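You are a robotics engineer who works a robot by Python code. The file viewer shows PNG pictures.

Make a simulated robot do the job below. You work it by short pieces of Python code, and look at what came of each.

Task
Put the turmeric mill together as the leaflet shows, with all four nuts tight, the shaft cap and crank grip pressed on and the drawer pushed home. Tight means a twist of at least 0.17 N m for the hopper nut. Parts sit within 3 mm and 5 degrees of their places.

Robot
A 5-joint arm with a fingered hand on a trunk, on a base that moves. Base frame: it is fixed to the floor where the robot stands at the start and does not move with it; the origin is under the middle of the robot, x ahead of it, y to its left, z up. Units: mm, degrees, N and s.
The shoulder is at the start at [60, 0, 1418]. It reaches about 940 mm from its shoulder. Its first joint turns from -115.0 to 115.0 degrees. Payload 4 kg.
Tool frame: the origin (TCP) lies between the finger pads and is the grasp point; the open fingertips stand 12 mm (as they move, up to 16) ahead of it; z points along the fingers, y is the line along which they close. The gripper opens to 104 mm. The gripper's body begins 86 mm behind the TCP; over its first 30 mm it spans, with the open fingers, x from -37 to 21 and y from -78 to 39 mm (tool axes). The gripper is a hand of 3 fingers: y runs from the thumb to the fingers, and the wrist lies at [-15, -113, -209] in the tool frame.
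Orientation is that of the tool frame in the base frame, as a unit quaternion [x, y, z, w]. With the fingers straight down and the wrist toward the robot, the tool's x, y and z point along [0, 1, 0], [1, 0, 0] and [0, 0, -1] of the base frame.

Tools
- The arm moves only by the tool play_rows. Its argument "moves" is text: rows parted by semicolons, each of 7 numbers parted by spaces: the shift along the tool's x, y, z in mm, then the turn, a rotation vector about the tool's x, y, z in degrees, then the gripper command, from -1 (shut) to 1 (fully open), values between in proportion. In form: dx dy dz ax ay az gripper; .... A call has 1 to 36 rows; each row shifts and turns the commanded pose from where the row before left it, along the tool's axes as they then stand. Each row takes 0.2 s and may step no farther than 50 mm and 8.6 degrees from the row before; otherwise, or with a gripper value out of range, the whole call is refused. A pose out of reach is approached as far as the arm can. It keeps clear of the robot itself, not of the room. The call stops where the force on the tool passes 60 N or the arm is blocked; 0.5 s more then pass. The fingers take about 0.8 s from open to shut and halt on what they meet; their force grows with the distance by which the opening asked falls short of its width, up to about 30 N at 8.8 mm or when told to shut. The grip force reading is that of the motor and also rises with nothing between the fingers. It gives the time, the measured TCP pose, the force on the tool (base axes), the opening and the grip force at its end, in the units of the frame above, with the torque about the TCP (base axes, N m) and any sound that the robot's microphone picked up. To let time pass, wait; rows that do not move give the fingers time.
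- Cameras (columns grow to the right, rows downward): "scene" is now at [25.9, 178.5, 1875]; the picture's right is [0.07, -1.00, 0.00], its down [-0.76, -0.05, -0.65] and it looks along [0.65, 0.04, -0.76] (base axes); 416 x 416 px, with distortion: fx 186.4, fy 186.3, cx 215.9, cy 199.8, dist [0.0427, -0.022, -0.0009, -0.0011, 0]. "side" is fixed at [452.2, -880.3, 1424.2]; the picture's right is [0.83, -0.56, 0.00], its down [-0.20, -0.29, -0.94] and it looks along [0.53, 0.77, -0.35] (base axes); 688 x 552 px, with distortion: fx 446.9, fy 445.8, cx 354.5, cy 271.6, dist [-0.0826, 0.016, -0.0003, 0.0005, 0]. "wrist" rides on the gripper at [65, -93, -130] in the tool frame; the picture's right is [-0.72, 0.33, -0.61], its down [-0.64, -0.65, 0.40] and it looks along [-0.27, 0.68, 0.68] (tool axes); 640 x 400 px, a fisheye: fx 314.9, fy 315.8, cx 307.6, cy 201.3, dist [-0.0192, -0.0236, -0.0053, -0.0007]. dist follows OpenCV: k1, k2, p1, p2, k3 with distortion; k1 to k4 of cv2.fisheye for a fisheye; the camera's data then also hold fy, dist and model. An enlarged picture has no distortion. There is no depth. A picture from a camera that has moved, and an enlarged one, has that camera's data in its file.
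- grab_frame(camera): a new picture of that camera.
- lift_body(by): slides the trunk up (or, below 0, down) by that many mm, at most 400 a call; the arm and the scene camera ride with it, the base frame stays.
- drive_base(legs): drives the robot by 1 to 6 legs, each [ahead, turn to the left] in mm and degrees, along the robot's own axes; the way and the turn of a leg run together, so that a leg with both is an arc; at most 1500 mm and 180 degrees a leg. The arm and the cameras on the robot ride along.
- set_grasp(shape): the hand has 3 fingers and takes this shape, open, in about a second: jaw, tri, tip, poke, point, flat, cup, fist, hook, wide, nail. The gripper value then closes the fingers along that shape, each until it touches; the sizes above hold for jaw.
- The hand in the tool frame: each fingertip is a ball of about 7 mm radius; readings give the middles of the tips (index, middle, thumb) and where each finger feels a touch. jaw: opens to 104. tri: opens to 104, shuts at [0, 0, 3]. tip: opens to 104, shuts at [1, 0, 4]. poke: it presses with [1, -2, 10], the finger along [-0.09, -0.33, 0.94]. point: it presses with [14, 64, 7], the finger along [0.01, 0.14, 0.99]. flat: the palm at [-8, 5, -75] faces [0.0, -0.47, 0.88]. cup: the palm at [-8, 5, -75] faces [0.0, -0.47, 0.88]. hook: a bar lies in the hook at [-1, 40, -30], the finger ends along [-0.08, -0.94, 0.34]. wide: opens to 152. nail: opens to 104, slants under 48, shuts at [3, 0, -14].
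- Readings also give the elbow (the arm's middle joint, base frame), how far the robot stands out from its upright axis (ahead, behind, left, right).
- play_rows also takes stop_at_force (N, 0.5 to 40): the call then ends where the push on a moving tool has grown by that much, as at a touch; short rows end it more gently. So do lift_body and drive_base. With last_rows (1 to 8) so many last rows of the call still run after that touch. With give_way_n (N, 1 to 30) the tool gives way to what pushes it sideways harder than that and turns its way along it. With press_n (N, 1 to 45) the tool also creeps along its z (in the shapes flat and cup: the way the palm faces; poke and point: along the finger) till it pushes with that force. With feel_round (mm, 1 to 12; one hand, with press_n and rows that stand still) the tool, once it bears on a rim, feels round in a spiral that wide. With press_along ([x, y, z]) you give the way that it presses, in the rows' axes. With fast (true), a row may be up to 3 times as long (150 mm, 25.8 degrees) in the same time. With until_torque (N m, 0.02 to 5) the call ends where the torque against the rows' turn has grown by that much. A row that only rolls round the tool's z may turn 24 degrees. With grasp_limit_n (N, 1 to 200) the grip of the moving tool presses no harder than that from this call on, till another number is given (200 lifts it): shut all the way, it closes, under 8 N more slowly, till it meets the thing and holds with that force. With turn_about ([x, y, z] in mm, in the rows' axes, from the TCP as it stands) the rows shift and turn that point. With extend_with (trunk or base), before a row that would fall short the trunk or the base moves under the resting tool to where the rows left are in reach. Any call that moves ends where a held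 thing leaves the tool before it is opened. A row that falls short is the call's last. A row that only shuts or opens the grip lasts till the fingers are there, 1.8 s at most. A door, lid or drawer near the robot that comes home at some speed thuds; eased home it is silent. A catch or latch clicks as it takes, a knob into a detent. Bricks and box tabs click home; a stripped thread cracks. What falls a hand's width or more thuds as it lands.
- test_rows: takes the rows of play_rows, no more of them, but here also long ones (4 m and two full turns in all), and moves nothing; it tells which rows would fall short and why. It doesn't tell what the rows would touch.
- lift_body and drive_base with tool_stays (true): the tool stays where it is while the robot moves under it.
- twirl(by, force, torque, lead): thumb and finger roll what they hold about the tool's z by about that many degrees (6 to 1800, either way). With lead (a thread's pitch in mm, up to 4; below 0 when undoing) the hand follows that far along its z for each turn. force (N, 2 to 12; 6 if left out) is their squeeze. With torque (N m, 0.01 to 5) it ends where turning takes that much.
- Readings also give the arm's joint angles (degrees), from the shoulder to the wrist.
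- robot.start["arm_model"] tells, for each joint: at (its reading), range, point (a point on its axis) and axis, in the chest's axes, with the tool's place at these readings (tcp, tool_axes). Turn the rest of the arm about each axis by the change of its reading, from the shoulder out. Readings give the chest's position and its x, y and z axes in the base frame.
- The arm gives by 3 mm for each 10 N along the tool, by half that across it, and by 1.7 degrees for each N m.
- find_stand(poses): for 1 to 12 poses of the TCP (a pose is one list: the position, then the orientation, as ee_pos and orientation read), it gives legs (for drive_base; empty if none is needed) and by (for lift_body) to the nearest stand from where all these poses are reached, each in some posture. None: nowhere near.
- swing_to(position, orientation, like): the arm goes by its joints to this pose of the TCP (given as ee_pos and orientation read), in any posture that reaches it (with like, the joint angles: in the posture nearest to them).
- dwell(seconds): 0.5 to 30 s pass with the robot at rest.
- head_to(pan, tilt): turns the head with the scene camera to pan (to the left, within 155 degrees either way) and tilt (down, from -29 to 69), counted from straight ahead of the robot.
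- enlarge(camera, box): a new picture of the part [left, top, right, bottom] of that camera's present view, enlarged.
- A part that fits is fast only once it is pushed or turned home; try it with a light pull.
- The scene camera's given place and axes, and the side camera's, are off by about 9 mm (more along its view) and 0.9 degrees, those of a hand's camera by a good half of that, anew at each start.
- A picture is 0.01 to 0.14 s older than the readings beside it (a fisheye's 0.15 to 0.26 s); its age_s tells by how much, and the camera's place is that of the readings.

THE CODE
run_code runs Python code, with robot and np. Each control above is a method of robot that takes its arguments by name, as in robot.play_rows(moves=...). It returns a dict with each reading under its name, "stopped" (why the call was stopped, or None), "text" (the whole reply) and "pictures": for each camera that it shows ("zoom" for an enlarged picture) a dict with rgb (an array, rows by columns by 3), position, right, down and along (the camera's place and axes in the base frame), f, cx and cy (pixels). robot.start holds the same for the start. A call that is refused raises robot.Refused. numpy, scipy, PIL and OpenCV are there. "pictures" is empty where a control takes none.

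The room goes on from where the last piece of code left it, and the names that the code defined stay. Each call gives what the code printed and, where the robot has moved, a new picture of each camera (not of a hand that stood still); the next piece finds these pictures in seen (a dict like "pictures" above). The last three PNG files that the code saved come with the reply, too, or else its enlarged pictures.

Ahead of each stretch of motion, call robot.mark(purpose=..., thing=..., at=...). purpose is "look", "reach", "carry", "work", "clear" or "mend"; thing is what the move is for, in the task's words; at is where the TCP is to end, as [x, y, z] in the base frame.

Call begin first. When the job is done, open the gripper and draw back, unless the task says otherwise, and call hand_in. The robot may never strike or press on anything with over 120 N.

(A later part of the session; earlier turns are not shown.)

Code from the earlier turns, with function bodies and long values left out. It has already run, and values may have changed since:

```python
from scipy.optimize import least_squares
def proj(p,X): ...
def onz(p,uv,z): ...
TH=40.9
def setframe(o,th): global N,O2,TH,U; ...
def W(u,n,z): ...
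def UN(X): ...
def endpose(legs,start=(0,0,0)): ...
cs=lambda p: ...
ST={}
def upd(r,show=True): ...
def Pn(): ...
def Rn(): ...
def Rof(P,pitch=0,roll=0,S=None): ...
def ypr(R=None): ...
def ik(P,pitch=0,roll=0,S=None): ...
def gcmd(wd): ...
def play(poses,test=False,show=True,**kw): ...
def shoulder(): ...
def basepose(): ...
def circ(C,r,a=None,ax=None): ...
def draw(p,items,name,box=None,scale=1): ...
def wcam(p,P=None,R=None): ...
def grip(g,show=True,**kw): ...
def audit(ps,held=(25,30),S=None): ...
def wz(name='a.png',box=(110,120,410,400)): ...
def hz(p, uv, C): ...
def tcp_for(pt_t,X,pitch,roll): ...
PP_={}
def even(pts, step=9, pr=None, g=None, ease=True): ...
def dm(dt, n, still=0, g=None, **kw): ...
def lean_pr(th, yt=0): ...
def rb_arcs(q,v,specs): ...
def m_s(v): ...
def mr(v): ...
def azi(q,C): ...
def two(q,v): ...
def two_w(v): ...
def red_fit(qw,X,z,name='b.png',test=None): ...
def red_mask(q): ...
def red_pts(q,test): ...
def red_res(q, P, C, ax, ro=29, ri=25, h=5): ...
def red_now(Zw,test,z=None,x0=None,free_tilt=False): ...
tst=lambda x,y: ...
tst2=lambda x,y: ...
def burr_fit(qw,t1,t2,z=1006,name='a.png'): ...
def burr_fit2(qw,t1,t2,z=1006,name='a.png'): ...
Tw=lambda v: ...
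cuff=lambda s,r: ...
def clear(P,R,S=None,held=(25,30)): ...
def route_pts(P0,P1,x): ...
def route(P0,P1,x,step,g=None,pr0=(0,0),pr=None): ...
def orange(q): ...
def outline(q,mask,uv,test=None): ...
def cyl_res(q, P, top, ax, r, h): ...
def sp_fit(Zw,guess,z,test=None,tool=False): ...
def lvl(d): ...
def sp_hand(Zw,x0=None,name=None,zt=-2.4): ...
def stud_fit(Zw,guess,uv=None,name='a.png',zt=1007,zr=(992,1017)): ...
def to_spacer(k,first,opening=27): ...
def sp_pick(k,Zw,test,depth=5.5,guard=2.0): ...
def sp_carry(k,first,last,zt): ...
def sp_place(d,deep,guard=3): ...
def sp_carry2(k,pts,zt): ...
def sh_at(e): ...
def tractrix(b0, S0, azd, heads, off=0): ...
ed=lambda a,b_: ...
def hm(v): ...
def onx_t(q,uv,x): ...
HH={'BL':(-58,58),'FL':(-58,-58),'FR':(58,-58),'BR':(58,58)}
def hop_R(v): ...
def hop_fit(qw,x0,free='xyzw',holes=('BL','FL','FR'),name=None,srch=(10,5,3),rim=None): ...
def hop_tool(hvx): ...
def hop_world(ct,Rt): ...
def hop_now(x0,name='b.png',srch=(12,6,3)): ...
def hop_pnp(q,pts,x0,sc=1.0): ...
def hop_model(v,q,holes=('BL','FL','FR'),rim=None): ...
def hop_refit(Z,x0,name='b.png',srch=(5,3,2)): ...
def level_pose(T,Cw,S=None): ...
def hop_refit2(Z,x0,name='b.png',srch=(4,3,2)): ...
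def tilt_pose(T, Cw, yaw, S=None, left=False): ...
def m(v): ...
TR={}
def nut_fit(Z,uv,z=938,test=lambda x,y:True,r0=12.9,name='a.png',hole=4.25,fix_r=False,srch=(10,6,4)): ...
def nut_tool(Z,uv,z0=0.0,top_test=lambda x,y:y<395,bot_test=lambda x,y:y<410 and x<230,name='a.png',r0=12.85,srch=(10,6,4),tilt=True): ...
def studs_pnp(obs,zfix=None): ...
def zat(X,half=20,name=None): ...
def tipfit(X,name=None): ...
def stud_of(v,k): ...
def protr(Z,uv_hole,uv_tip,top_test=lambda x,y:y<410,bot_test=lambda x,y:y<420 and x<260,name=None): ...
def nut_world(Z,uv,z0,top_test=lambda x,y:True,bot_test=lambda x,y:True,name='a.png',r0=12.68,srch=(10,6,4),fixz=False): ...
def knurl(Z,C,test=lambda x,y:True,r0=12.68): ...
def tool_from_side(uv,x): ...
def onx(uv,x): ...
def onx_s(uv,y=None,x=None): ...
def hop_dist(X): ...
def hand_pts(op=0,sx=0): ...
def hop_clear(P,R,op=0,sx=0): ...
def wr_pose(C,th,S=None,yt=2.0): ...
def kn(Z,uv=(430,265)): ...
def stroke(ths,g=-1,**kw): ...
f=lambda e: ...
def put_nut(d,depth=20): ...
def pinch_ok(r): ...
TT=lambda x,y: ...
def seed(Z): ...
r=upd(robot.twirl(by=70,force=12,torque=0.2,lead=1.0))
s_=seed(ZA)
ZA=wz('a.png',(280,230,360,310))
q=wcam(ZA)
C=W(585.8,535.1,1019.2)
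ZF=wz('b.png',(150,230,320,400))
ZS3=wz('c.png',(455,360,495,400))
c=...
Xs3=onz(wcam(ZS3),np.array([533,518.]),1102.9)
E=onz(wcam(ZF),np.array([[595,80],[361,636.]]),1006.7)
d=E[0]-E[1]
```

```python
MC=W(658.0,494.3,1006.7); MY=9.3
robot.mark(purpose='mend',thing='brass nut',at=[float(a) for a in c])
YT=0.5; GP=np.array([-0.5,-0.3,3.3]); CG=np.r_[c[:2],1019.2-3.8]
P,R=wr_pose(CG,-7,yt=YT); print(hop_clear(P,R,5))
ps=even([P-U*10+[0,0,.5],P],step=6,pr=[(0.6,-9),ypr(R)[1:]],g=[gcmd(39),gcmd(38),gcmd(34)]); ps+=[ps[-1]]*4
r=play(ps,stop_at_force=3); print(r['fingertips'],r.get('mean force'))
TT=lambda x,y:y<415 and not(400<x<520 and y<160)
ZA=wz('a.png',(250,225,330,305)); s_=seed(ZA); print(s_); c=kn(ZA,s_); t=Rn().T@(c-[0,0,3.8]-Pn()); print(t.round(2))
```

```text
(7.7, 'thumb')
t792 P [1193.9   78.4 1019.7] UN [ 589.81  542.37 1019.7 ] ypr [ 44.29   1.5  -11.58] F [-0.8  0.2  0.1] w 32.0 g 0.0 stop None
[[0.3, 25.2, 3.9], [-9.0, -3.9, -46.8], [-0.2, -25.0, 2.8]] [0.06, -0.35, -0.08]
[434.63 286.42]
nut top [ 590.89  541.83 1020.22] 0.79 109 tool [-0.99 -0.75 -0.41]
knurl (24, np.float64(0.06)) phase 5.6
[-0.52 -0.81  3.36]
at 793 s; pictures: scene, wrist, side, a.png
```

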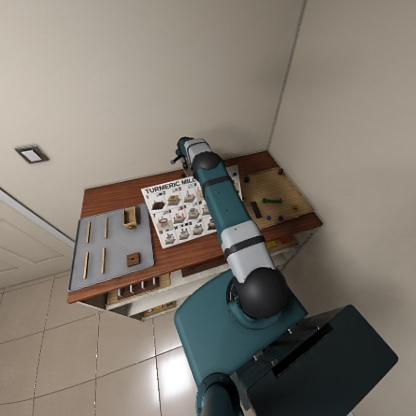

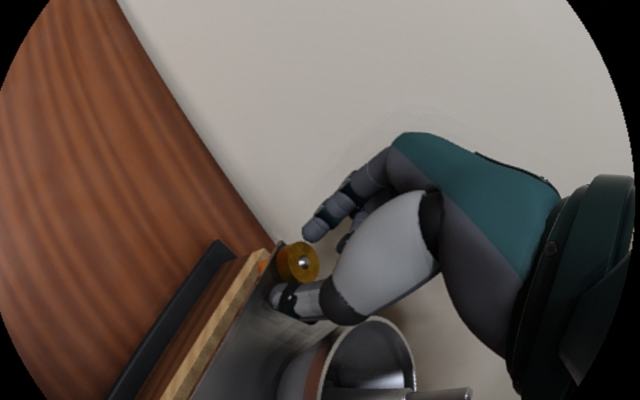

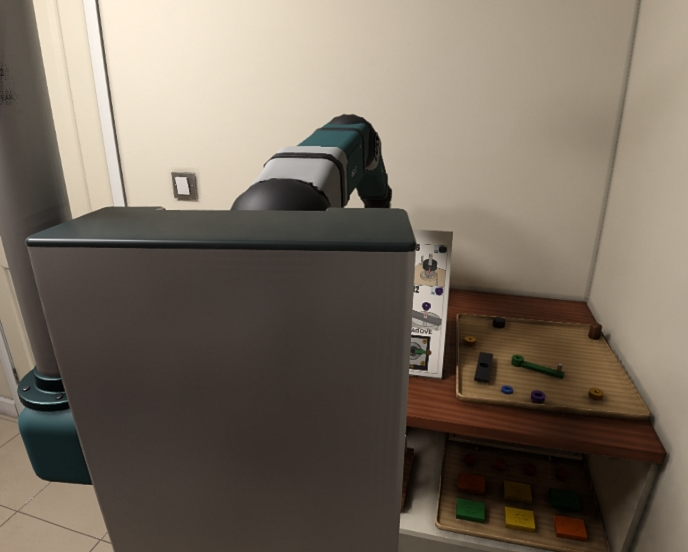

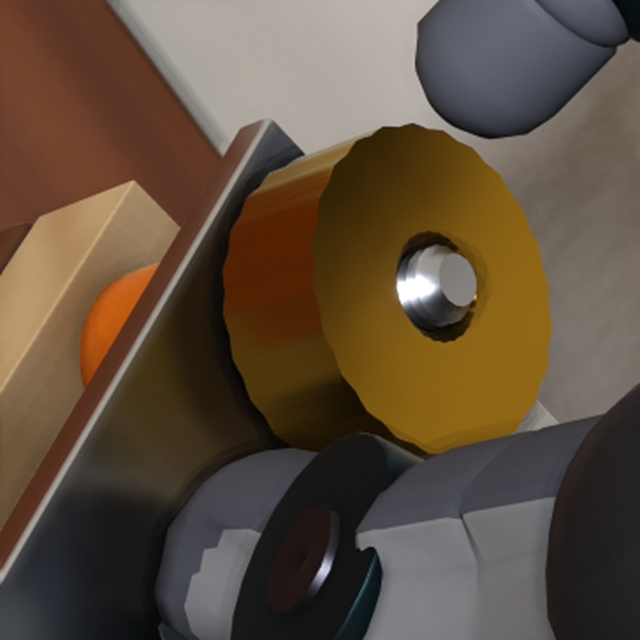

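```python
def wrench(ths,shift=2.5,N_=21,ut=0.21):
    global CG
    CG=Pn()+Rn()@GP; R0=Rof(CG,0,0); ex=R0[:,0]
    ps=[(*wr_pose(CG+ex*shift*(t-ths[0])/21,t,yt=YT),-1) for t in ths]
    r=play(ps,until_torque=ut,grasp_limit_n=N_)
    print('torque',r['torque'],'tips',r['fingertips'],'touch',r.get('touch'),r.get('heard'),'lean %.1f'%np.degrees(np.arcsin(Rn()[2,0]))); return r
robot.mark(purpose='work',thing='brass nut',at=[float(a) for a in Pn()])
r=upd(robot.play_rows(moves='0 -0.3 0.3 0 0 0 %.3f; 0 0 0 0 0 0 -1; 0 0 0 0 0 0 -1'%ST['g'],grasp_limit_n=7)); ST['g']=-1
print(r['fingertips'],r.get('touch'),r['torque'],r.get('mean force'))
if pinch_ok(r):
    r=wrench([-7,-4,0,4,8,11.5,14])
    ZA=wz('a.png',(250,225,330,305))
    r=grip(gcmd(34))
```

```text
t795 P [1194.    78.6 1019.3] UN [ 589.72  542.58 1019.3 ] ypr [ 44.62   1.44 -11.43] F [-0.1 -0.2 -0.1] w 13.6 g 6.9 stop None
[[0.8, 12.0, 4.4], [-9.1, -3.0, -52.8], [-0.9, -15.6, 3.2]] [[0.5, 9.9, 3.3], None, [0.1, -12.9, 2.9]] [0.06, -0.02, 0.04] [0.33, 0.16, -0.11]
t797 P [1193.3   78.9 1019.2] UN [ 589.04  542.25 1019.2 ] ypr [43.    2.48 22.24] F [ 2.3 -0.6 -0.4] w 9.6 g 20.5 stop None
torque [-0.07, 0.01, 0.22] tips [[2.4, 10.2, 4.1], [-8.3, -1.8, -57.7], [-8.1, -13.1, 1.8]] touch [[2.6, 9.7, 4.2], None, [-7.6, -11.9, 1.2]] None lean 13.9
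t798 P [1192.2   79.1 1019. ] UN [ 588.16  541.55 1019.  ] ypr [42.78  2.6  22.11] F [ 0.7 -0.1  0.2] w 35.9 g 0.1 stop None
tips [[-0.1, 25.7, 4.4], [-9.3, -3.1, -48.5], [0.2, -25.1, 2.8]] touch None
at 798 s; pictures: scene, wrist, side, a.png
```

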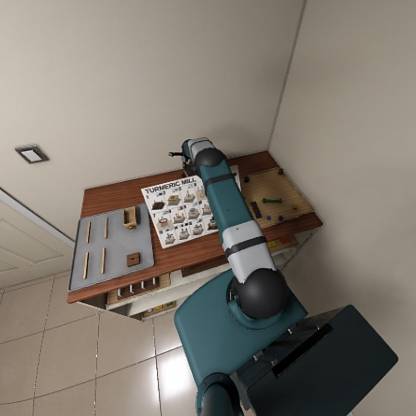

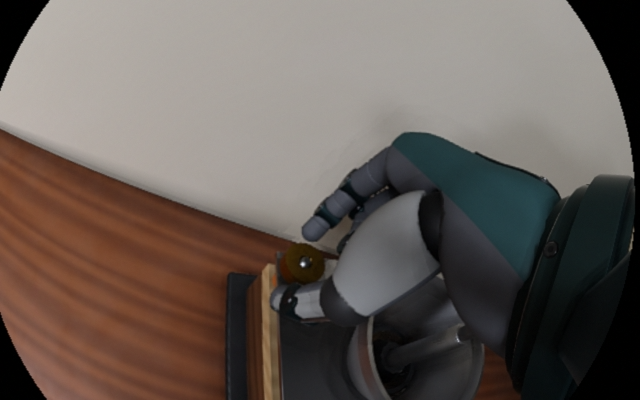

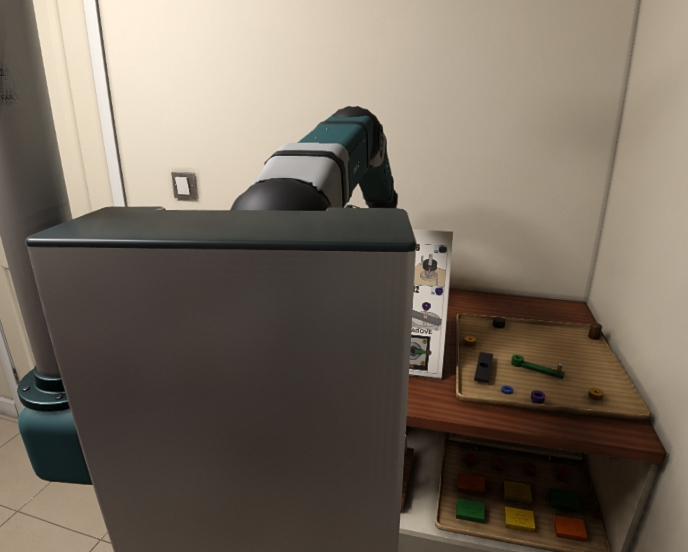

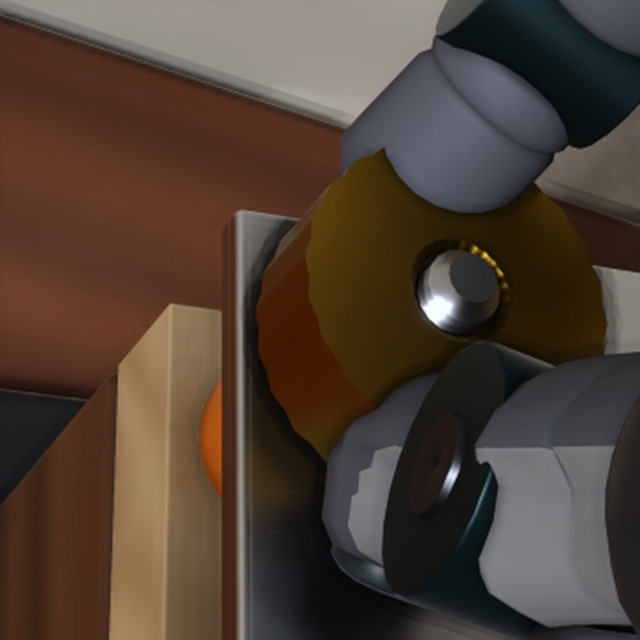

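```python
TT=lambda x,y:y<425 and not(400<x<530 and y<170)
ZA=wz('a.png',(250,225,330,305)); c=kn(ZA,(462,290)); print('tip',hz(wcam(ZA),np.array([474,277.]),c))
SN={k:stud_of(np.r_[MC[:2],1015.8,MY],k) for k in HH}
S=shoulder(); print(UN(S))
n4=np.r_[PP_['nut4'][:2],934]
for su,sn,sz in ((643,-234,1302),(760,-230,1302),(790,-230,1302),(820,-230,1302),(820,-230,1275)):
  Sx=W(su,sn,sz); print('shoulder',su,sn,sz)
  print('  nut4',[(t,clear(*wr_pose(n4,t,Sx,0),Sx,(0,0))) for t in (0,3,6,9)])
  for k in ('FL','BR'):
    out=[]
    for th in (-20,-15,-10,-5,0,5,10,15):
        try:
            P,R=wr_pose(SN[k],th,Sx,0); out.append('%d: h%.0f%s l%.0f D%.0f'%(th,hop_clear(P,R,2)[0],hop_clear(P,R,2)[1][0],clear(P,R,Sx,(0,0))[0],ik(P,*lean_pr(th),Sx)[1]))
        except Exception as e: out.append('%d: x'%th)
    P,R=wr_pose(SN[k],0,Sx,0)
    print('  ',k,' | '.join(out),'twirl',hop_clear(P,R,3,8),hop_clear(P,R,3,-8))
```

```text
nut top [ 590.08  541.24 1018.93] 0.78 96 tool [-1.89  0.22 -0.39]
knurl (24, np.float64(0.035)) phase 5.5
tip (np.float64(1021.9), -1.0)
[ 642.97 -234.82 1301.79]
shoulder 643 -234 1302
  nut4 [(0, (-14.6, 'cam')), (3, (-15.7, 'cam')), (6, (-17.8, 'cam')), (9, (-16.4, 'cam'))]
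   FL -20: h21m l4 D541 | -15: h15m l12 D548 | -10: h9m l18 D552 | -5: h3m l20 D554 | 0: h-2m l20 D554 | 5: h-5m l16 D551 | 10: h-6m l9 D546 | 15: h-8i l-0 D539 twirl (-1.7, 'middle') (-1.7, 'middle')
   BR -20: h-3t l54 D675 | -15: h-2t l54 D682 | -10: h-2t l52 D686 | -5: h-2t l51 D688 | 0: h-2t l51 D688 | 5: h-3t l52 D685 | 10: h-4t l52 D680 | 15: h-5t l52 D673 twirl (0.8, 'thumb') (-5.8, 'thumb')
shoulder 760 -230 1302
  nut4 [(0, (-3.7, 'cam')), (3, (-4.8, 'cam')), (6, (-6.6, 'cam')), (9, (-6.2, 'cam'))]
   FL -20: h26m l5 D553 | -15: h20m l14 D560 | -10: h13m l20 D564 | -5: h7m l23 D566 | 0: h1m l23 D566 | 5: h-4m l20 D563 | 10: h-6m l14 D558 | 15: h-8m l5 D551 twirl (1.2, 'middle') (1.2, 'middle')
   BR -20: h1t l57 D670 | -15: h2t l58 D677 | -10: h2t l57 D682 | -5: h2t l56 D684 | 0: h2t l56 D684 | 5: h1t l57 D681 | 10: h0t l57 D675 | 15: h-1t l55 D668 twirl (5.3, 'thumb') (-2.5, 'thumb')
shoulder 790 -230 1302
  nut4 [(0, (-0.9, 'cam')), (3, (-1.7, 'cam')), (6, (-2.4, 'cam')), (9, (-3.5, 'cam'))]
   FL -20: h27m l6 D560 | -15: h21m l14 D567 | -10: h14m l20 D571 | -5: h8m l24 D574 | 0: h2m l24 D573 | 5: h-3m l21 D570 | 10: h-6m l15 D565 | 15: h-8m l6 D558 twirl (2.0, 'middle') (2.0, 'middle')
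   BR -20: h3t l55 D673 | -15: h3t l56 D680 | -10: h4t l55 D684 | -5: h3t l54 D686 | 0: h3t l54 D686 | 5: h2t l54 D683 | 10: h1t l55 D678 | 15: h0t l54 D671 twirl (6.5, 'thumb') (-1.5, 'thumb')
shoulder 820 -230 1302
  nut4 [(0, (2.5, 'cam')), (3, (1.2, 'cam')), (6, (0.5, 'cam')), (9, (0.2, 'cam'))]
   FL -20: h28m l6 D569 | -15: h22m l15 D575 | -10: h16m l22 D580 | -5: h9m l25 D582 | 0: h3m l25 D582 | 5: h-2m l23 D579 | 10: h-6m l17 D574 | 15: h-8m l8 D567 twirl (2.9, 'middle') (2.9, 'middle')
   BR -20: h4t l52 D677 | -15: h4t l52 D683 | -10: h5t l50 D688 | -5: h4t l49 D690 | 0: h4t l49 D690 | 5: h3t l51 D687 | 10: h2t l52 D682 | 15: h1t l52 D675 twirl (7.7, 'thumb') (-0.5, 'thumb')
shoulder 820 -230 1275
  nut4 [(0, (2.5, 'cam')), (3, (1.2, 'cam')), (6, (0.5, 'cam')), (9, (0.2, 'cam'))]
   FL -20: h28m l6 D566 | -15: h22m l15 D572 | -10: h16m l22 D577 | -5: h9m l25 D579 | 0: h3m l25 D579 | 5: h-2m l23 D576 | 10: h-6m l17 D571 | 15: h-8m l8 D563 twirl (2.9, 'middle') (2.9, 'middle')
   BR -20: h4t l49 D674 | -15: h4t l49 D681 | -10: h5t l47 D685 | -5: h4t l46 D688 | 0: h4t l46 D687 | 5: h3t l47 D684 | 10: h2t l49 D679 | 15: h1t l48 D672 twirl (7.7, 'thumb') (-0.5, 'thumb')
at 798 s; pictures: a.png
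```

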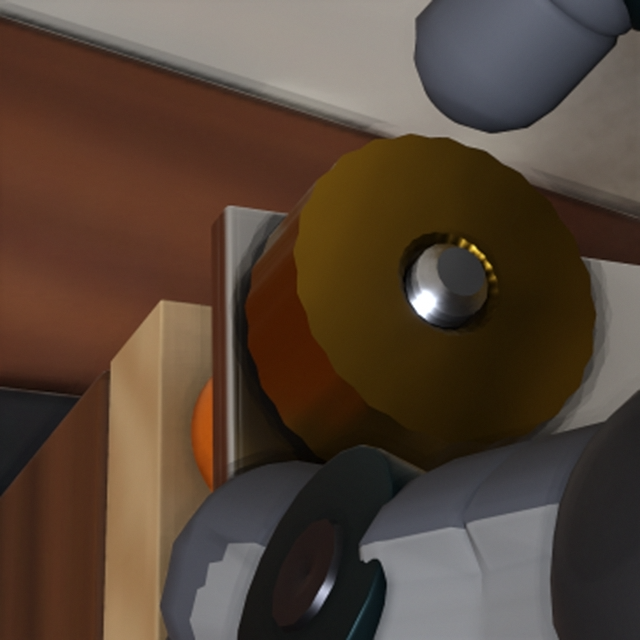

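```python
robot.mark(purpose='look',thing='floor behind the robot',at=[float(a) for a in Pn()])
r=upd(robot.head_to(pan=-155,tilt=55))
a=robot.grab_frame(camera='scene')['pictures']['scene']; qa=cs(a)
draw(qa,[np.array([W(u,n,0) for u in (400,600,800,1000,1150) for n in (-700,-900,-1100)])],'a.png',scale=2)
Sx=W(820,-230,1302)
for yt in (-5,0,3,6):
    print(yt,[(t,clear(*wr_pose(n4,t,Sx,yt),Sx,(0,0))[0]) for t in (-15,-12,-9,-6,-3,0)])
```

```text
t801 P [1192.2   79.1 1019. ] UN [ 588.16  541.55 1019.  ] ypr [42.78  2.6  22.11] F [-0.2  0.6  0.3] w 35.9 g 0.1 stop None
-5 [(-15, 6.2), (-12, 4.1), (-9, 1.6), (-6, -0.6), (-3, -1.9), (0, -4.6)]
0 [(-15, 10.9), (-12, 9.0), (-9, 7.2), (-6, 5.7), (-3, 4.3), (0, 2.5)]
3 [(-15, 12.2), (-12, 12.0), (-9, 10.6), (-6, 8.9), (-3, 7.5), (0, 6.4)]
6 [(-15, 12.5), (-12, 14.6), (-9, 13.1), (-6, 12.0), (-3, 11.1), (0, 10.4)]
at 801 s; pictures: scene, wrist, side, a.png
```

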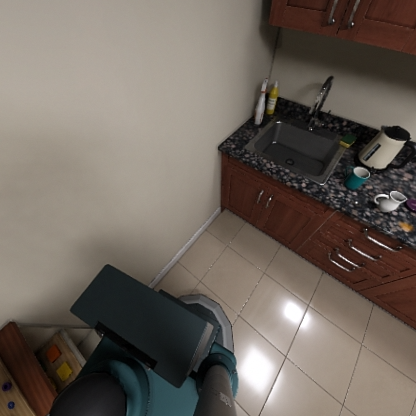

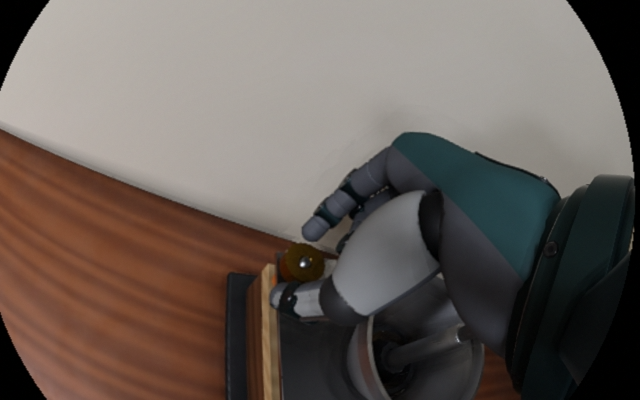

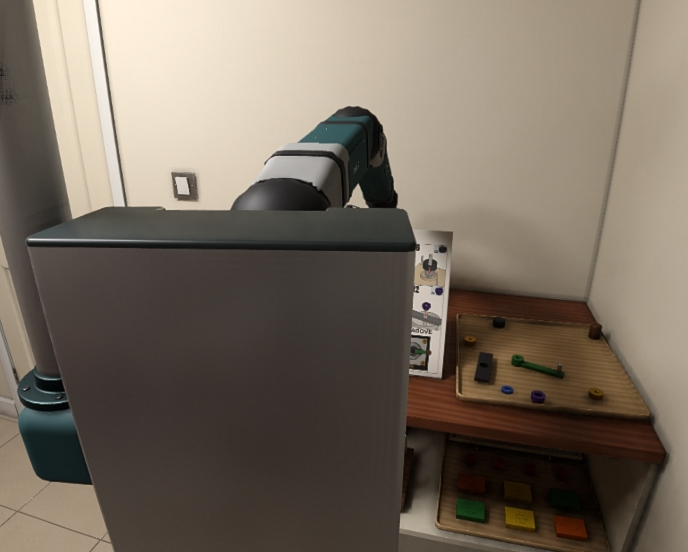

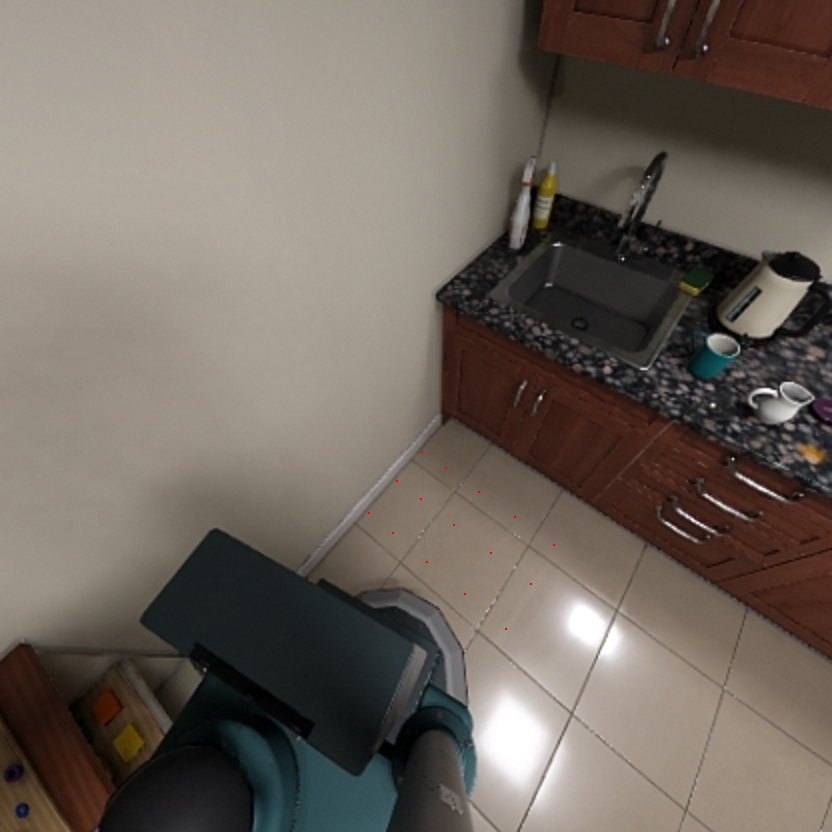

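```python
b=basepose(); S=shoulder(); goal=W(808,-290,0)
def legs_for(L): return [[L[0],7.0],[0,-33.0],[L[1],2.0]]
so=least_squares(lambda L:np.array(endpose(legs_for(L),b)[:2])-goal[:2],[-300,300]); legs=legs_for(so.x); e=endpose(legs,b); Se=sh_at(e); print(np.round(legs,1),e[2]-TH,UN(Se))
# hand pose that ends above nut 3
v=np.r_[PP_['nut3'][:2],1225]-Se; a=np.radians(b[2]-e[2]); v=np.array([v[0]*np.cos(a)-v[1]*np.sin(a),v[0]*np.sin(a)+v[1]*np.cos(a),v[2]]); Ptr=S+v; print(UN(Ptr))
robot.mark(purpose='clear',thing='brass nut',at=[float(a) for a in Ptr])
P0=Pn(); y=ypr()
ps=even([P0+[0,0,25]-U*2,P0+[0,0,70]-U*4,W(600,505,1160),W(655,400,1222),W(710,285,1232),Ptr],step=30,pr=[(1.5,14),(0,2),(0,0),(0,0),(0,0),(0,0)],g=[gcmd(35),gcmd(40)])
print(min(hop_clear(p[0],p[1],5)[0] for p in ps),[hop_clear(p[0],p[1],5)[0] for p in ps[:7]]); ok=audit(ps,(12,10))
for i in range(3):
    for f_ in np.linspace(0,1,5):
        ee=endpose(legs[:i]+[[legs[i][0]*f_,legs[i][1]*f_+1e-7]],b); Sx=sh_at(ee); a=np.radians(ee[2]-b[2]); w=Ptr-S; Px=Sx+np.array([w[0]*np.cos(a)-w[1]*np.sin(a),w[0]*np.sin(a)+w[1]*np.cos(a),w[2]])
        print(UN(Px).round(),clear(Px,Rof(Px,0,0,Sx),Sx,(12,10)),end='; ')
    print()
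```

```text
[[-310.1    7. ]
 [   0.   -33. ]
 [ 310.1    2. ]] -12.004494304191866 [ 820.48 -231.31 1301.79]
[ 748.04  203.04 1225.  ]
12.8 [12.8, 19.2, 24.7, 35.3, 56.0, 61.9, 70.2]
rows 20 leaflet gap 32 fing at [ 734.71  232.   1228.9 ] D 362..665 wall -9
[ 748.  203. 1225.] (35.3, 'fing'); [ 750.  130. 1225.] (90.4, 'fing'); [ 754.   57. 1225.] (153.2, 'fing'); [ 761.  -16. 1225.] (215.9, 'fing'); [ 770.  -88. 1225.] (278.6, 'fing'); 
[ 770.  -88. 1225.] (278.6, 'fing'); [ 842.  -98. 1225.] (293.7, 'fing'); [ 912. -118. 1225.] (332.5, 'fing'); [ 978. -147. 1225.] (388.9, 'fing'); [1039. -186. 1225.] (455.1, 'fing'); 
[1039. -186. 1225.] (455.1, 'fing'); [1054. -109. 1225.] (410.2, 'fing'); [1068.  -30. 1225.] (371.8, 'fing'); [1082.   48. 1225.] (335.2, 'thumb'); [1095.  126. 1225.] (292.1, 'cam');
at 801 s; pictures: none, as the robot has not moved
```

```python
r=play(ps)
robot.mark(purpose='reach',thing='brass nut',at=[float(a) for a in np.r_[PP_['nut3'][:2],938]])
if r['stopped'] is None:
    r=upd(robot.head_to(pan=-5,tilt=52),False)
    r=upd(robot.drive_base(legs=[[float(a),float(t)] for a,t in legs]))
    b=basepose(); S=shoulder(); print(b[2]-TH,UN(np.r_[b[:2],0]),UN(S),r.get('heard'))
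```

```text
t805 P [1041.7 -263.  1225.2] UN [ 747.28  203.37 1225.2 ] ypr [25.62 -0.03 -0.26] F [0.6 1.1 0.1] w 38.6 g 0.1 stop None
t814 P [1211.8 -574.  1224. ] UN [1093.51  127.37 1224.  ] ypr [ 1.41  0.   -0.27] F [-0.1  0.2  0.4] w 38.6 g 0.1 stop None
-12.026000561832443 [ 806.86 -289.74    0.  ] [ 819.36 -231.05 1301.05] None
at 814 s; pictures: scene, wrist, side
```

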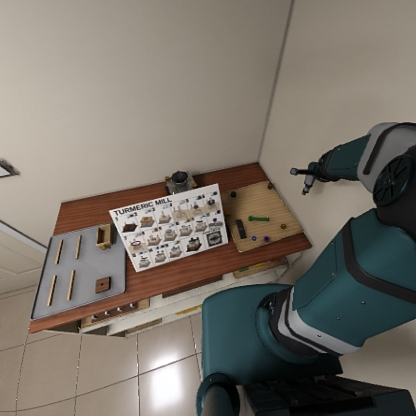

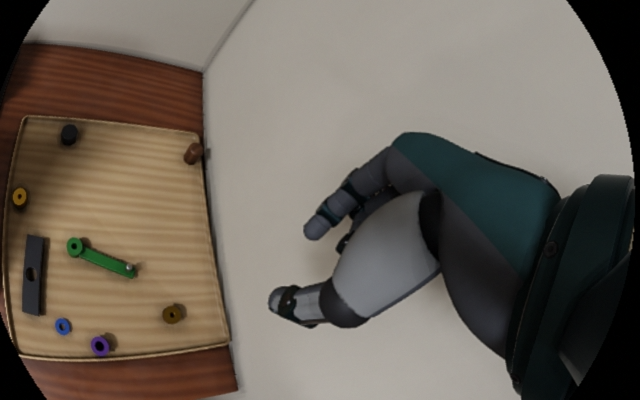

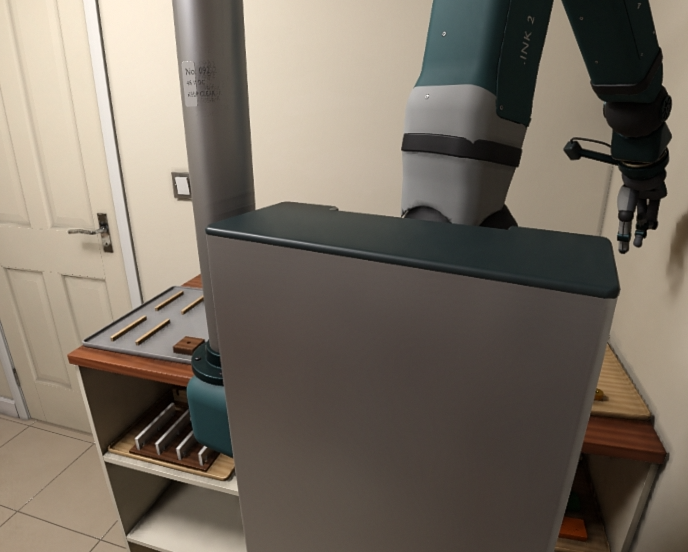

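```python
Pn3=np.r_[PP_['nut3'][:2],962]
ps=even([Pn3+[0,0,60],Pn3],step=32,g=gcmd(40)); ps+=[ps[-1]]*4
if audit(ps,(0,0)):
    r=play(ps); print(r['fingertips'])
    ZN=wz('a.png',(240,240,310,310))
```

```text
rows 15 leaflet gap 189 cam at [1094.56  125.96  962.  ] D 337..361 wall 52
t817 P [1210.7 -575.8  963. ] UN [1094.15  125.36  963.  ] ypr [ 1.3   0.24 -0.41] F [ 0.3 -1.1  0. ] w 38.6 g 0.0 stop None
[[0.0, 26.5, 3.9], [-8.7, -3.9, -46.2], [0.6, -26.7, 2.8]]
at 817 s; pictures: scene, wrist, side, a.png
```

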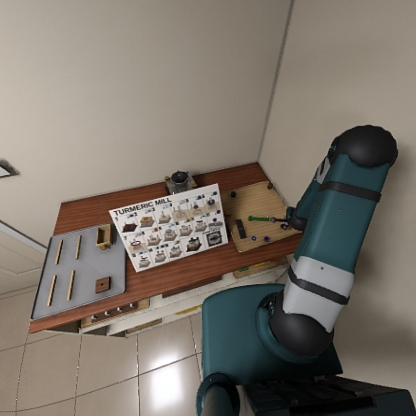

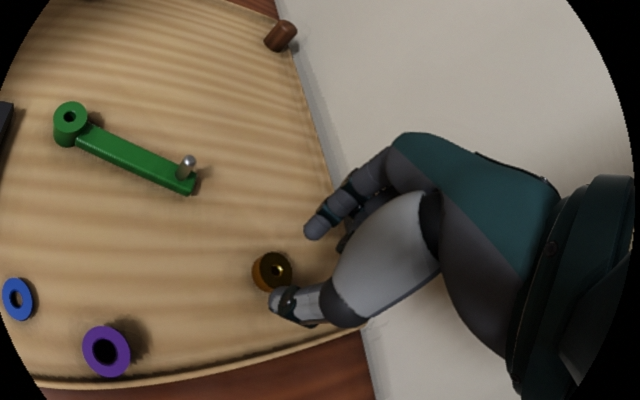

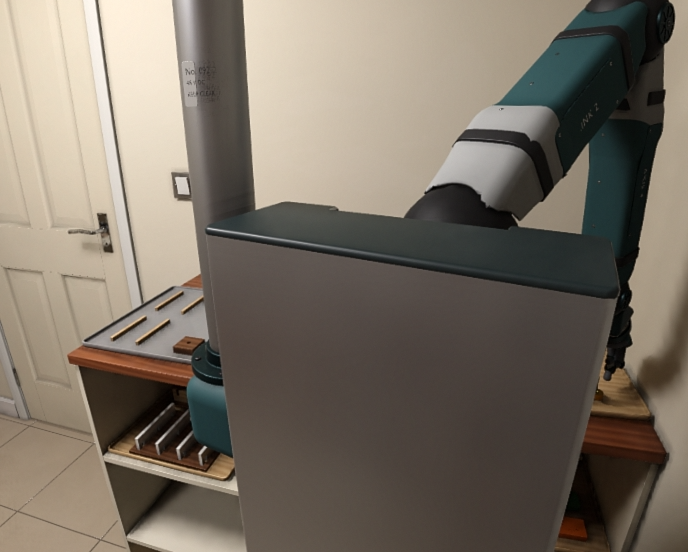

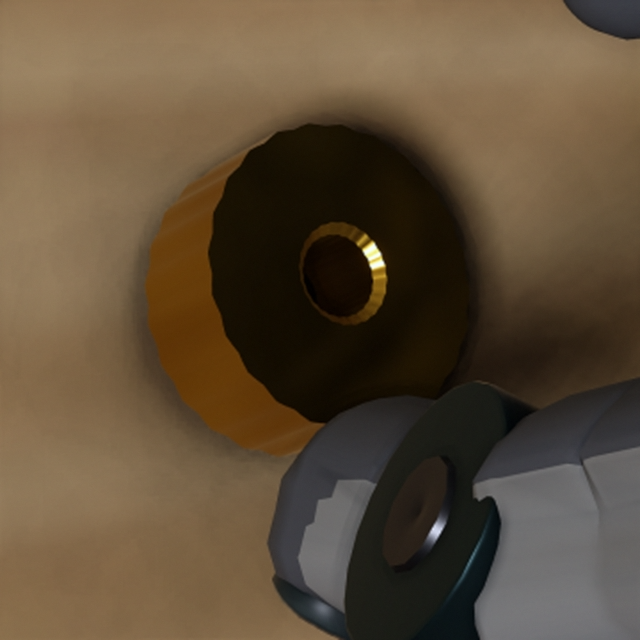

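```python
c=nut_world(ZN,(344,273),938.7,top_test=lambda x,y:y<380 or x<300,bot_test=lambda x,y:y<440,name=None)
c2=nut_world(ZN,(344,273),938.7,top_test=lambda x,y:y<380 or x<300,bot_test=lambda x,y:y<440,fixz=True,name=None)
TR['purple2']=wz(None,(72,315,142,385)); TR['crank3']=wz(None,(40,65,220,245))
cm=(c+c2)/2; t=Rn().T@(cm-Pn()); print(t)
r=dm((t[0]-0.4,t[1]+0.3,t[2]+0.2),4,still=3,g=gcmd(36),stop_at_force=3)
ZN2=wz('b.png',(255,220,335,300)); s_=seed(ZN2)
c=nut_world(ZN2,s_,938.7,top_test=lambda x,y:y<460,bot_test=lambda x,y:y<470,name='b.png')
```

```text
nut top [1092.02  125.63  938.19] 0.91 125 tool [ 1.92 -1.25 24.79]
nut top [1091.7   125.49  938.7 ] 0.95 126 tool [ 2.08 -1.56 24.28]
[ 2.   -1.4  24.54]
t818 P [1209.5 -576.1  938.3] UN [1093.59  124.26  938.3 ] ypr [ 1.4   0.16 -0.27] F [ 0.7 -0.1  0.4] w 37.3 g 0.0 stop None
tips [[0.0, 26.5, 3.9], [-8.7, -3.9, -46.2], [0.6, -25.6, 2.9]] touch None None
nut top [1092.87  124.23  938.88] 0.84 117 tool [ 0.53 -0.47 -0.58]
at 818 s; pictures: scene, wrist, side, b.png
```

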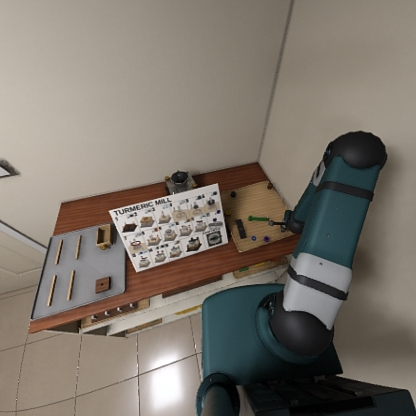

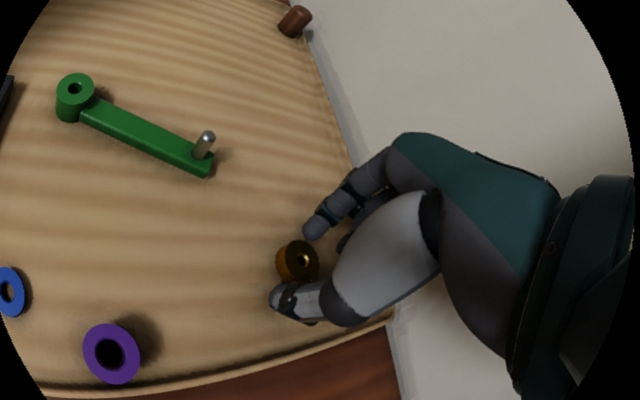

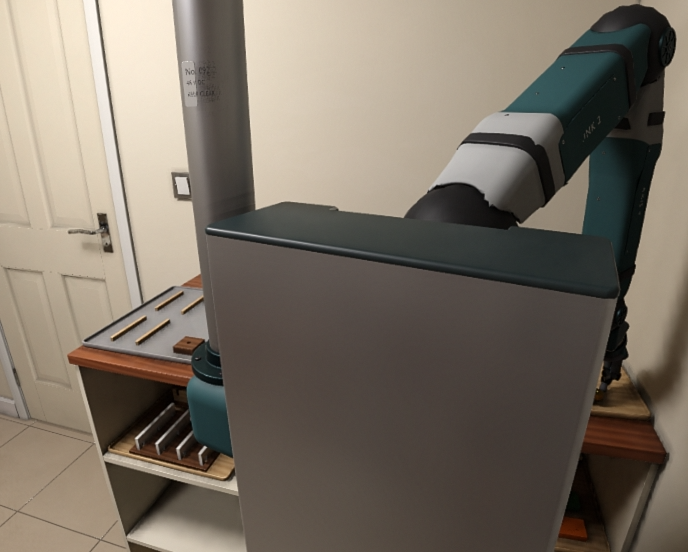

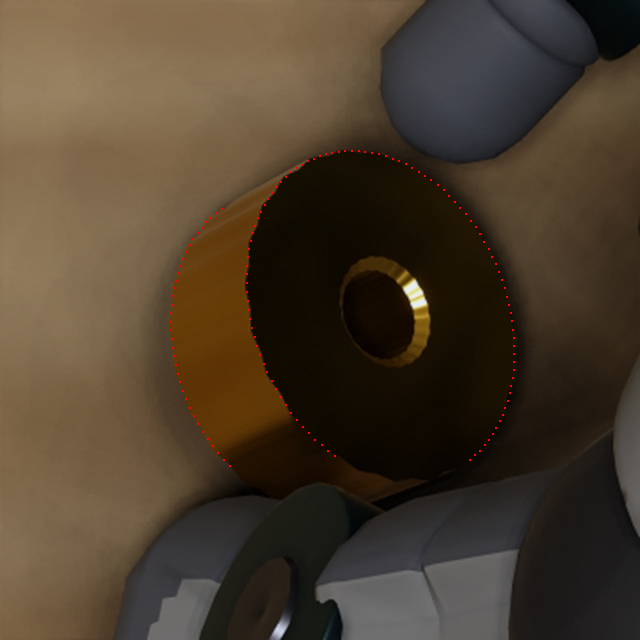

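```python
r=upd(robot.play_rows(moves='0 0 0 0 0 0 -1',grasp_limit_n=5.5)); ST['g']=-1; print(r['fingertips'],r.get('touch'))
sp={k:stud_of(np.r_[MC[:2],1022.6,MY],k) for k in HH}
robot.mark(purpose='carry',thing='brass nut',at=[float(a) for a in sp['BR']])
if pinch_ok(r):
    R=Rn(); mv='; '.join('%.3f %.3f %.3f 0 0 0 -1'%tuple(R.T@np.array([0,0,d])) for d in (3,6,8,9,9))
    r=upd(robot.play_rows(moves=mv)); print(r['fingertips'],r.get('touch'))
    ZN4=wz(None,(255,220,335,300)); s_=seed(ZN4); nt=nut_tool(ZN4,s_,r0=12.68,name='b.png')
    nb=nt[0]+nt[1]*13.5
    Pt=tcp_for(nb,np.r_[sp['BR'][:2],1040],0,0); print(UN(Pt))
    if abs(nt[0][0]-.3)<2.5 and abs(nt[0][2])<3 and nt[1][2]>.995:
        ps=even([W(1080,180,1005),W(995,355,1050),W(865,490,1085),W(760,552,1085),np.r_[Pt[:2],1068]+U*6,Pt],step=22); ps+=[ps[-1]]*min(4,36-len(ps))
        print(min(hop_clear(p[0],p[1],0)[0] for p in ps))
        if audit(ps,(15,15)):
            r=play(ps); print(r['fingertips'],r.get('touch'))
            W0=robot.grab_frame(camera='wrist')['pictures']['wrist']
            ZN5=wz(None,(255,220,335,300)); nt=nut_tool(ZN5,s_,r0=12.68,name=None)
            ZA=wz('a.png',(245,250,290,295))
            print({k:proj(wcam(W0),sp[k]).round() for k in sp})
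```

```text
t820 P [1209.5 -576.1  938.3] UN [1093.59  124.26  938.3 ] ypr [ 1.41  0.   -0.27] F [ 0.2  0.4 -0.1] w 24.4 g 4.6 stop None
[[-0.3, 19.6, 4.4], [-8.7, -3.8, -49.4], [-0.6, -17.3, 2.4]] [[0.0, 14.3, 4.5], None, [2.2, -11.0, 2.6]]
t821 P [1210.6 -575.6  972.9] UN [1093.93  125.41  972.9 ] ypr [ 1.4   0.16 -0.27] F [ 0.1 -0.3  0. ] w 20.9 g 5.8 stop None
[[-0.3, 19.6, 4.4], [-8.9, -2.5, -57.7], [0.3, -15.9, 2.3]] [[0.9, 13.5, 4.6], None, [0.5, -10.9, 2.4]]
top [ 0.8   2.12 -0.46] tilt [2.  0.1] bottom [ 0.83  1.64 13.03] 0.88 144
[ 706.89  559.38 1053.03]
12.4
rows 36 leaflet gap 58 cam at [ 957.92  397.35 1063.48] D 358..685 wall -26
t828 P [1283.     2.  1055.5] UN [ 705.94  559.38 1055.5 ] ypr [48.19  0.14  0.49] F [-0.7 -0.2 -0.3] w 19.6 g 3.1 stop None
[[0.2, 18.1, 3.3], [-7.6, -4.3, -53.8], [-0.6, -16.1, 3.1]] [[-0.5, 13.3, 4.1], None, [0.8, -10.9, 2.9]]
top [ 0.56  1.21 -0.13] tilt [ 0.2 -0.8] bottom [ 0.38  1.17 13.36] 0.8 127
{'BL': array([132., 163.]), 'FL': array([ 22., 314.]), 'FR': array([205., 435.]), 'BR': array([274., 273.])}
at 828 s; pictures: scene, wrist, side, b.png, a.png
```

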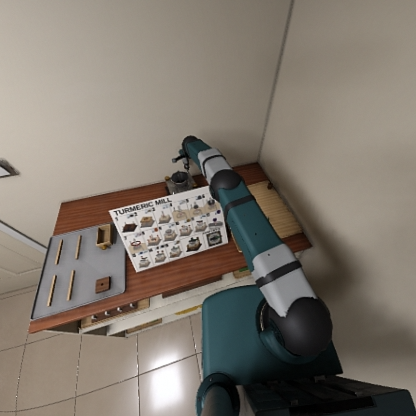

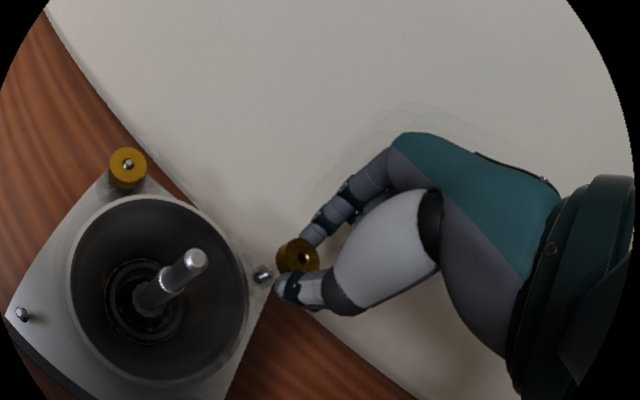

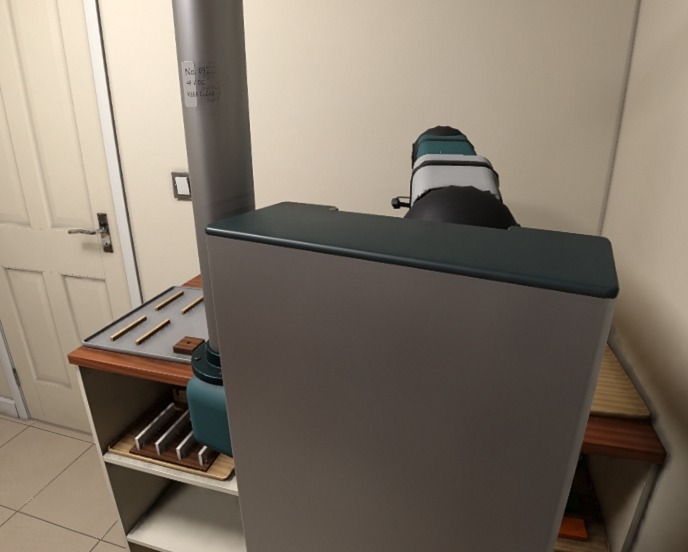

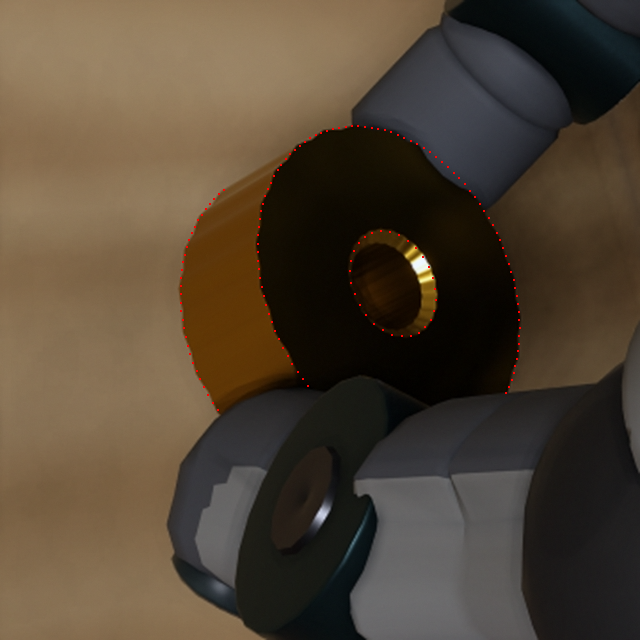

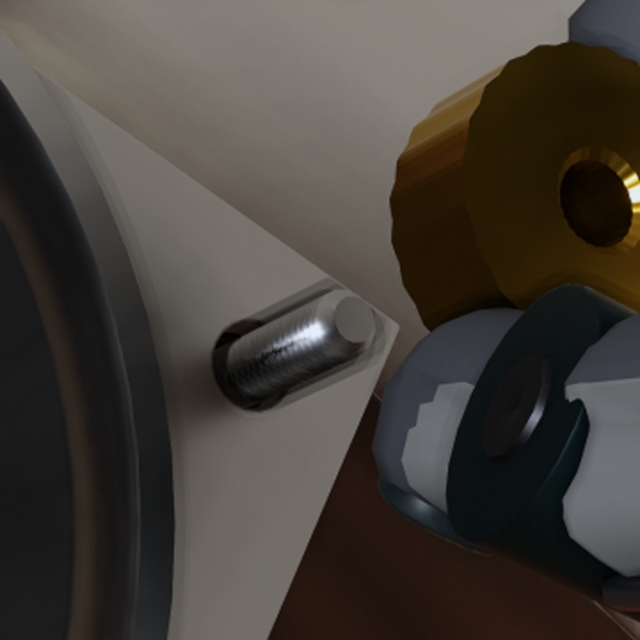

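```python
r=upd(robot.dwell(seconds=0.5))
ZA=wz('a.png',(245,250,290,295)); ZB=wz('b.png',(109,143,149,183)); ZC=wz('c.png',(5,294,45,334))
ZN5=wz(None,(255,220,335,300)); nt=nut_tool(ZN5,s_,r0=12.68,name=None)
```

```text
t829 P [1283.1    2.  1055.6] UN [ 706.    559.45 1055.6 ] ypr [48.19  0.14  0.49] F [ 0.1 -0.6 -0.2] w 19.6 g 3.2 stop None
top [ 0.57  1.19 -0.16] tilt [ 0.2 -0.8] bottom [ 0.39  1.15 13.34] 0.79 127
at 829 s; pictures: scene, wrist, side, a.png, b.png, c.png
```

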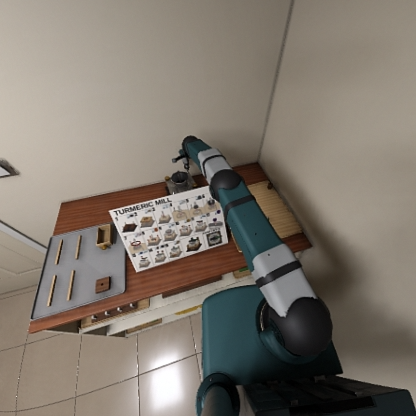

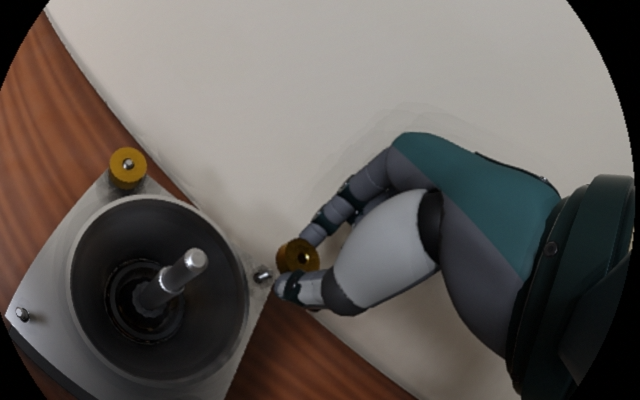

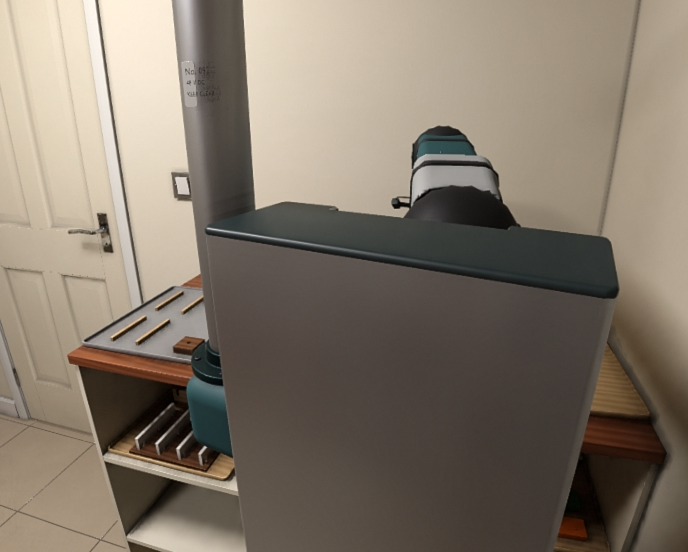

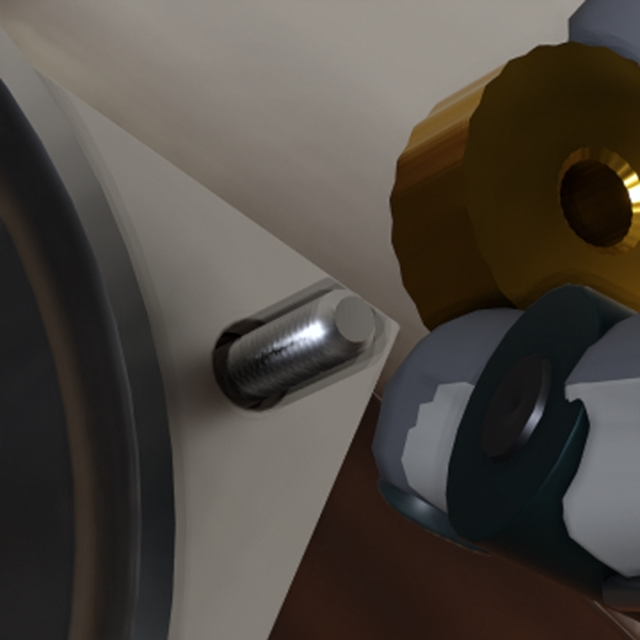

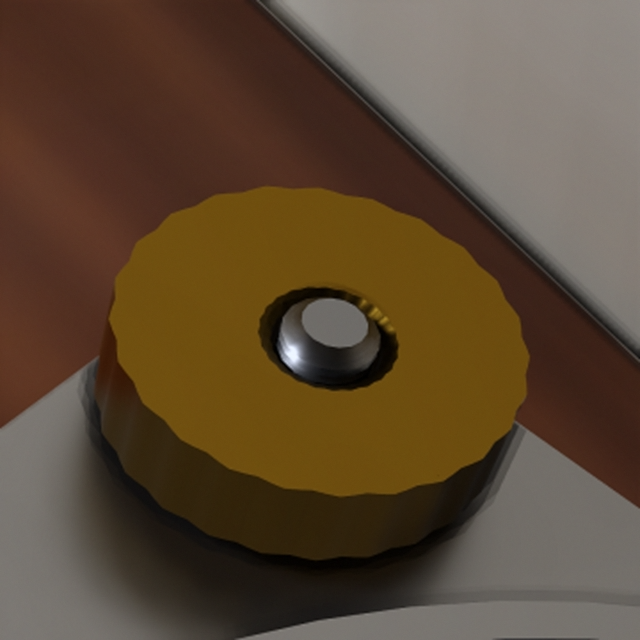

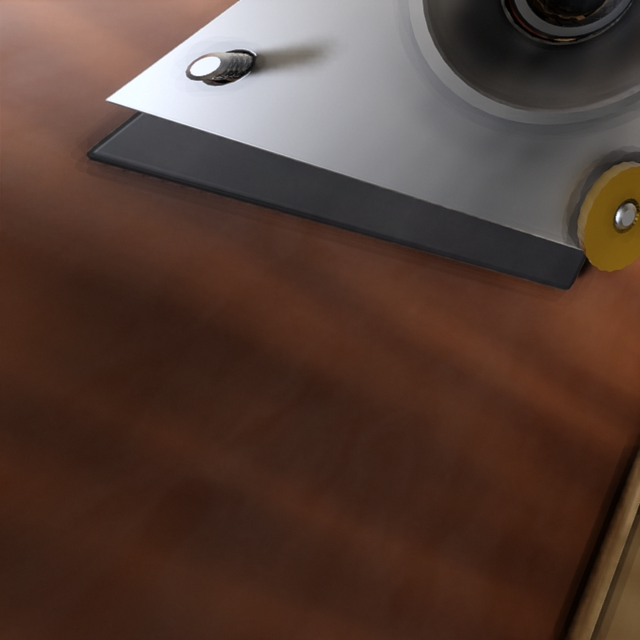

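```python
def studs_pnp(obs,zfix=None,y0=9.5):
    def pts(v,k):
        a=np.radians(v[3]); ex=U*np.cos(a)+N*np.sin(a); ey=np.cross([0,0,1],ex); return np.r_[v[:2],v[2] if zfix is None else zfix]+ex*HH[k][0]+ey*HH[k][1]
    f=lambda v:np.concatenate([(onz(wcam(Z,*Z['T']),np.array(uv,float),pts(v,k)[2])-pts(v,k))[:2] for k,Z,uv in obs]+[[(v[3]-y0)*.05]])
    s=least_squares(f,np.r_[MC[:2],1022,y0]); print('mill',UN(s.x[:3]),s.x[3].round(2),s.fun.round(2))
    return {k:onz(wcam(Z,*Z['T']),np.array(uv,float),pts(s.x,k)[2]) for k,Z,uv in obs},s.x
sp2,m2=studs_pnp([('BR',ZA,(355,320)),('BL',ZB,(335,322)),('FL',ZC,(205,66)),('FR',ZC,(628,215))])
nbw=Pn()+Rn()@(nt[0]+nt[1]*13.5); d=lvl(sp2['BR']-nbw); print(d)
if abs(m2[2]-1022.6)<3 and np.hypot(d[0],d[1])<6:
    MC=np.r_[m2[:2],1006.7]; MY=m2[3]
    r=dm((d[0],d[1],d[2]-2),4,still=4)
    W0=robot.grab_frame(camera='wrist')['pictures']['wrist']
    ZA=wz('a.png',(250,225,330,305)); ZB=zat(sp2['BL'],20,'b.png'); ZC=wz('c.png',(5,294,45,334))
    nt=nut_tool(wz(None,(255,220,335,300)),s_,r0=12.68,name=None)
```

```text
mill [ 656.25  492.94 1022.4 ] 8.97 [ 0.19 -0.19 -0.04 -0.02 -0.17 -0.12  0.03  0.34 -0.03]
[ 0.79 -1.2  19.86]
t831 P [1282.1    1.1 1037.3] UN [ 706.03  558.11 1037.3 ] ypr [48.19  0.14  0.49] F [-0.8  0.5 -0.3] w 19.6 g 3.1 stop None
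tips [[0.2, 18.1, 3.3], [-7.6, -4.3, -53.8], [-0.6, -16.1, 3.1]] touch [[-0.8, 12.8, 3.6], None, [1.4, -11.2, 3.1]] None
top [ 0.55  1.23 -0.09] tilt [ 0.1 -0.8] bottom [ 0.35  1.21 13.41] 0.77 126
at 831 s; pictures: scene, wrist, side, a.png, b.png, c.png
```

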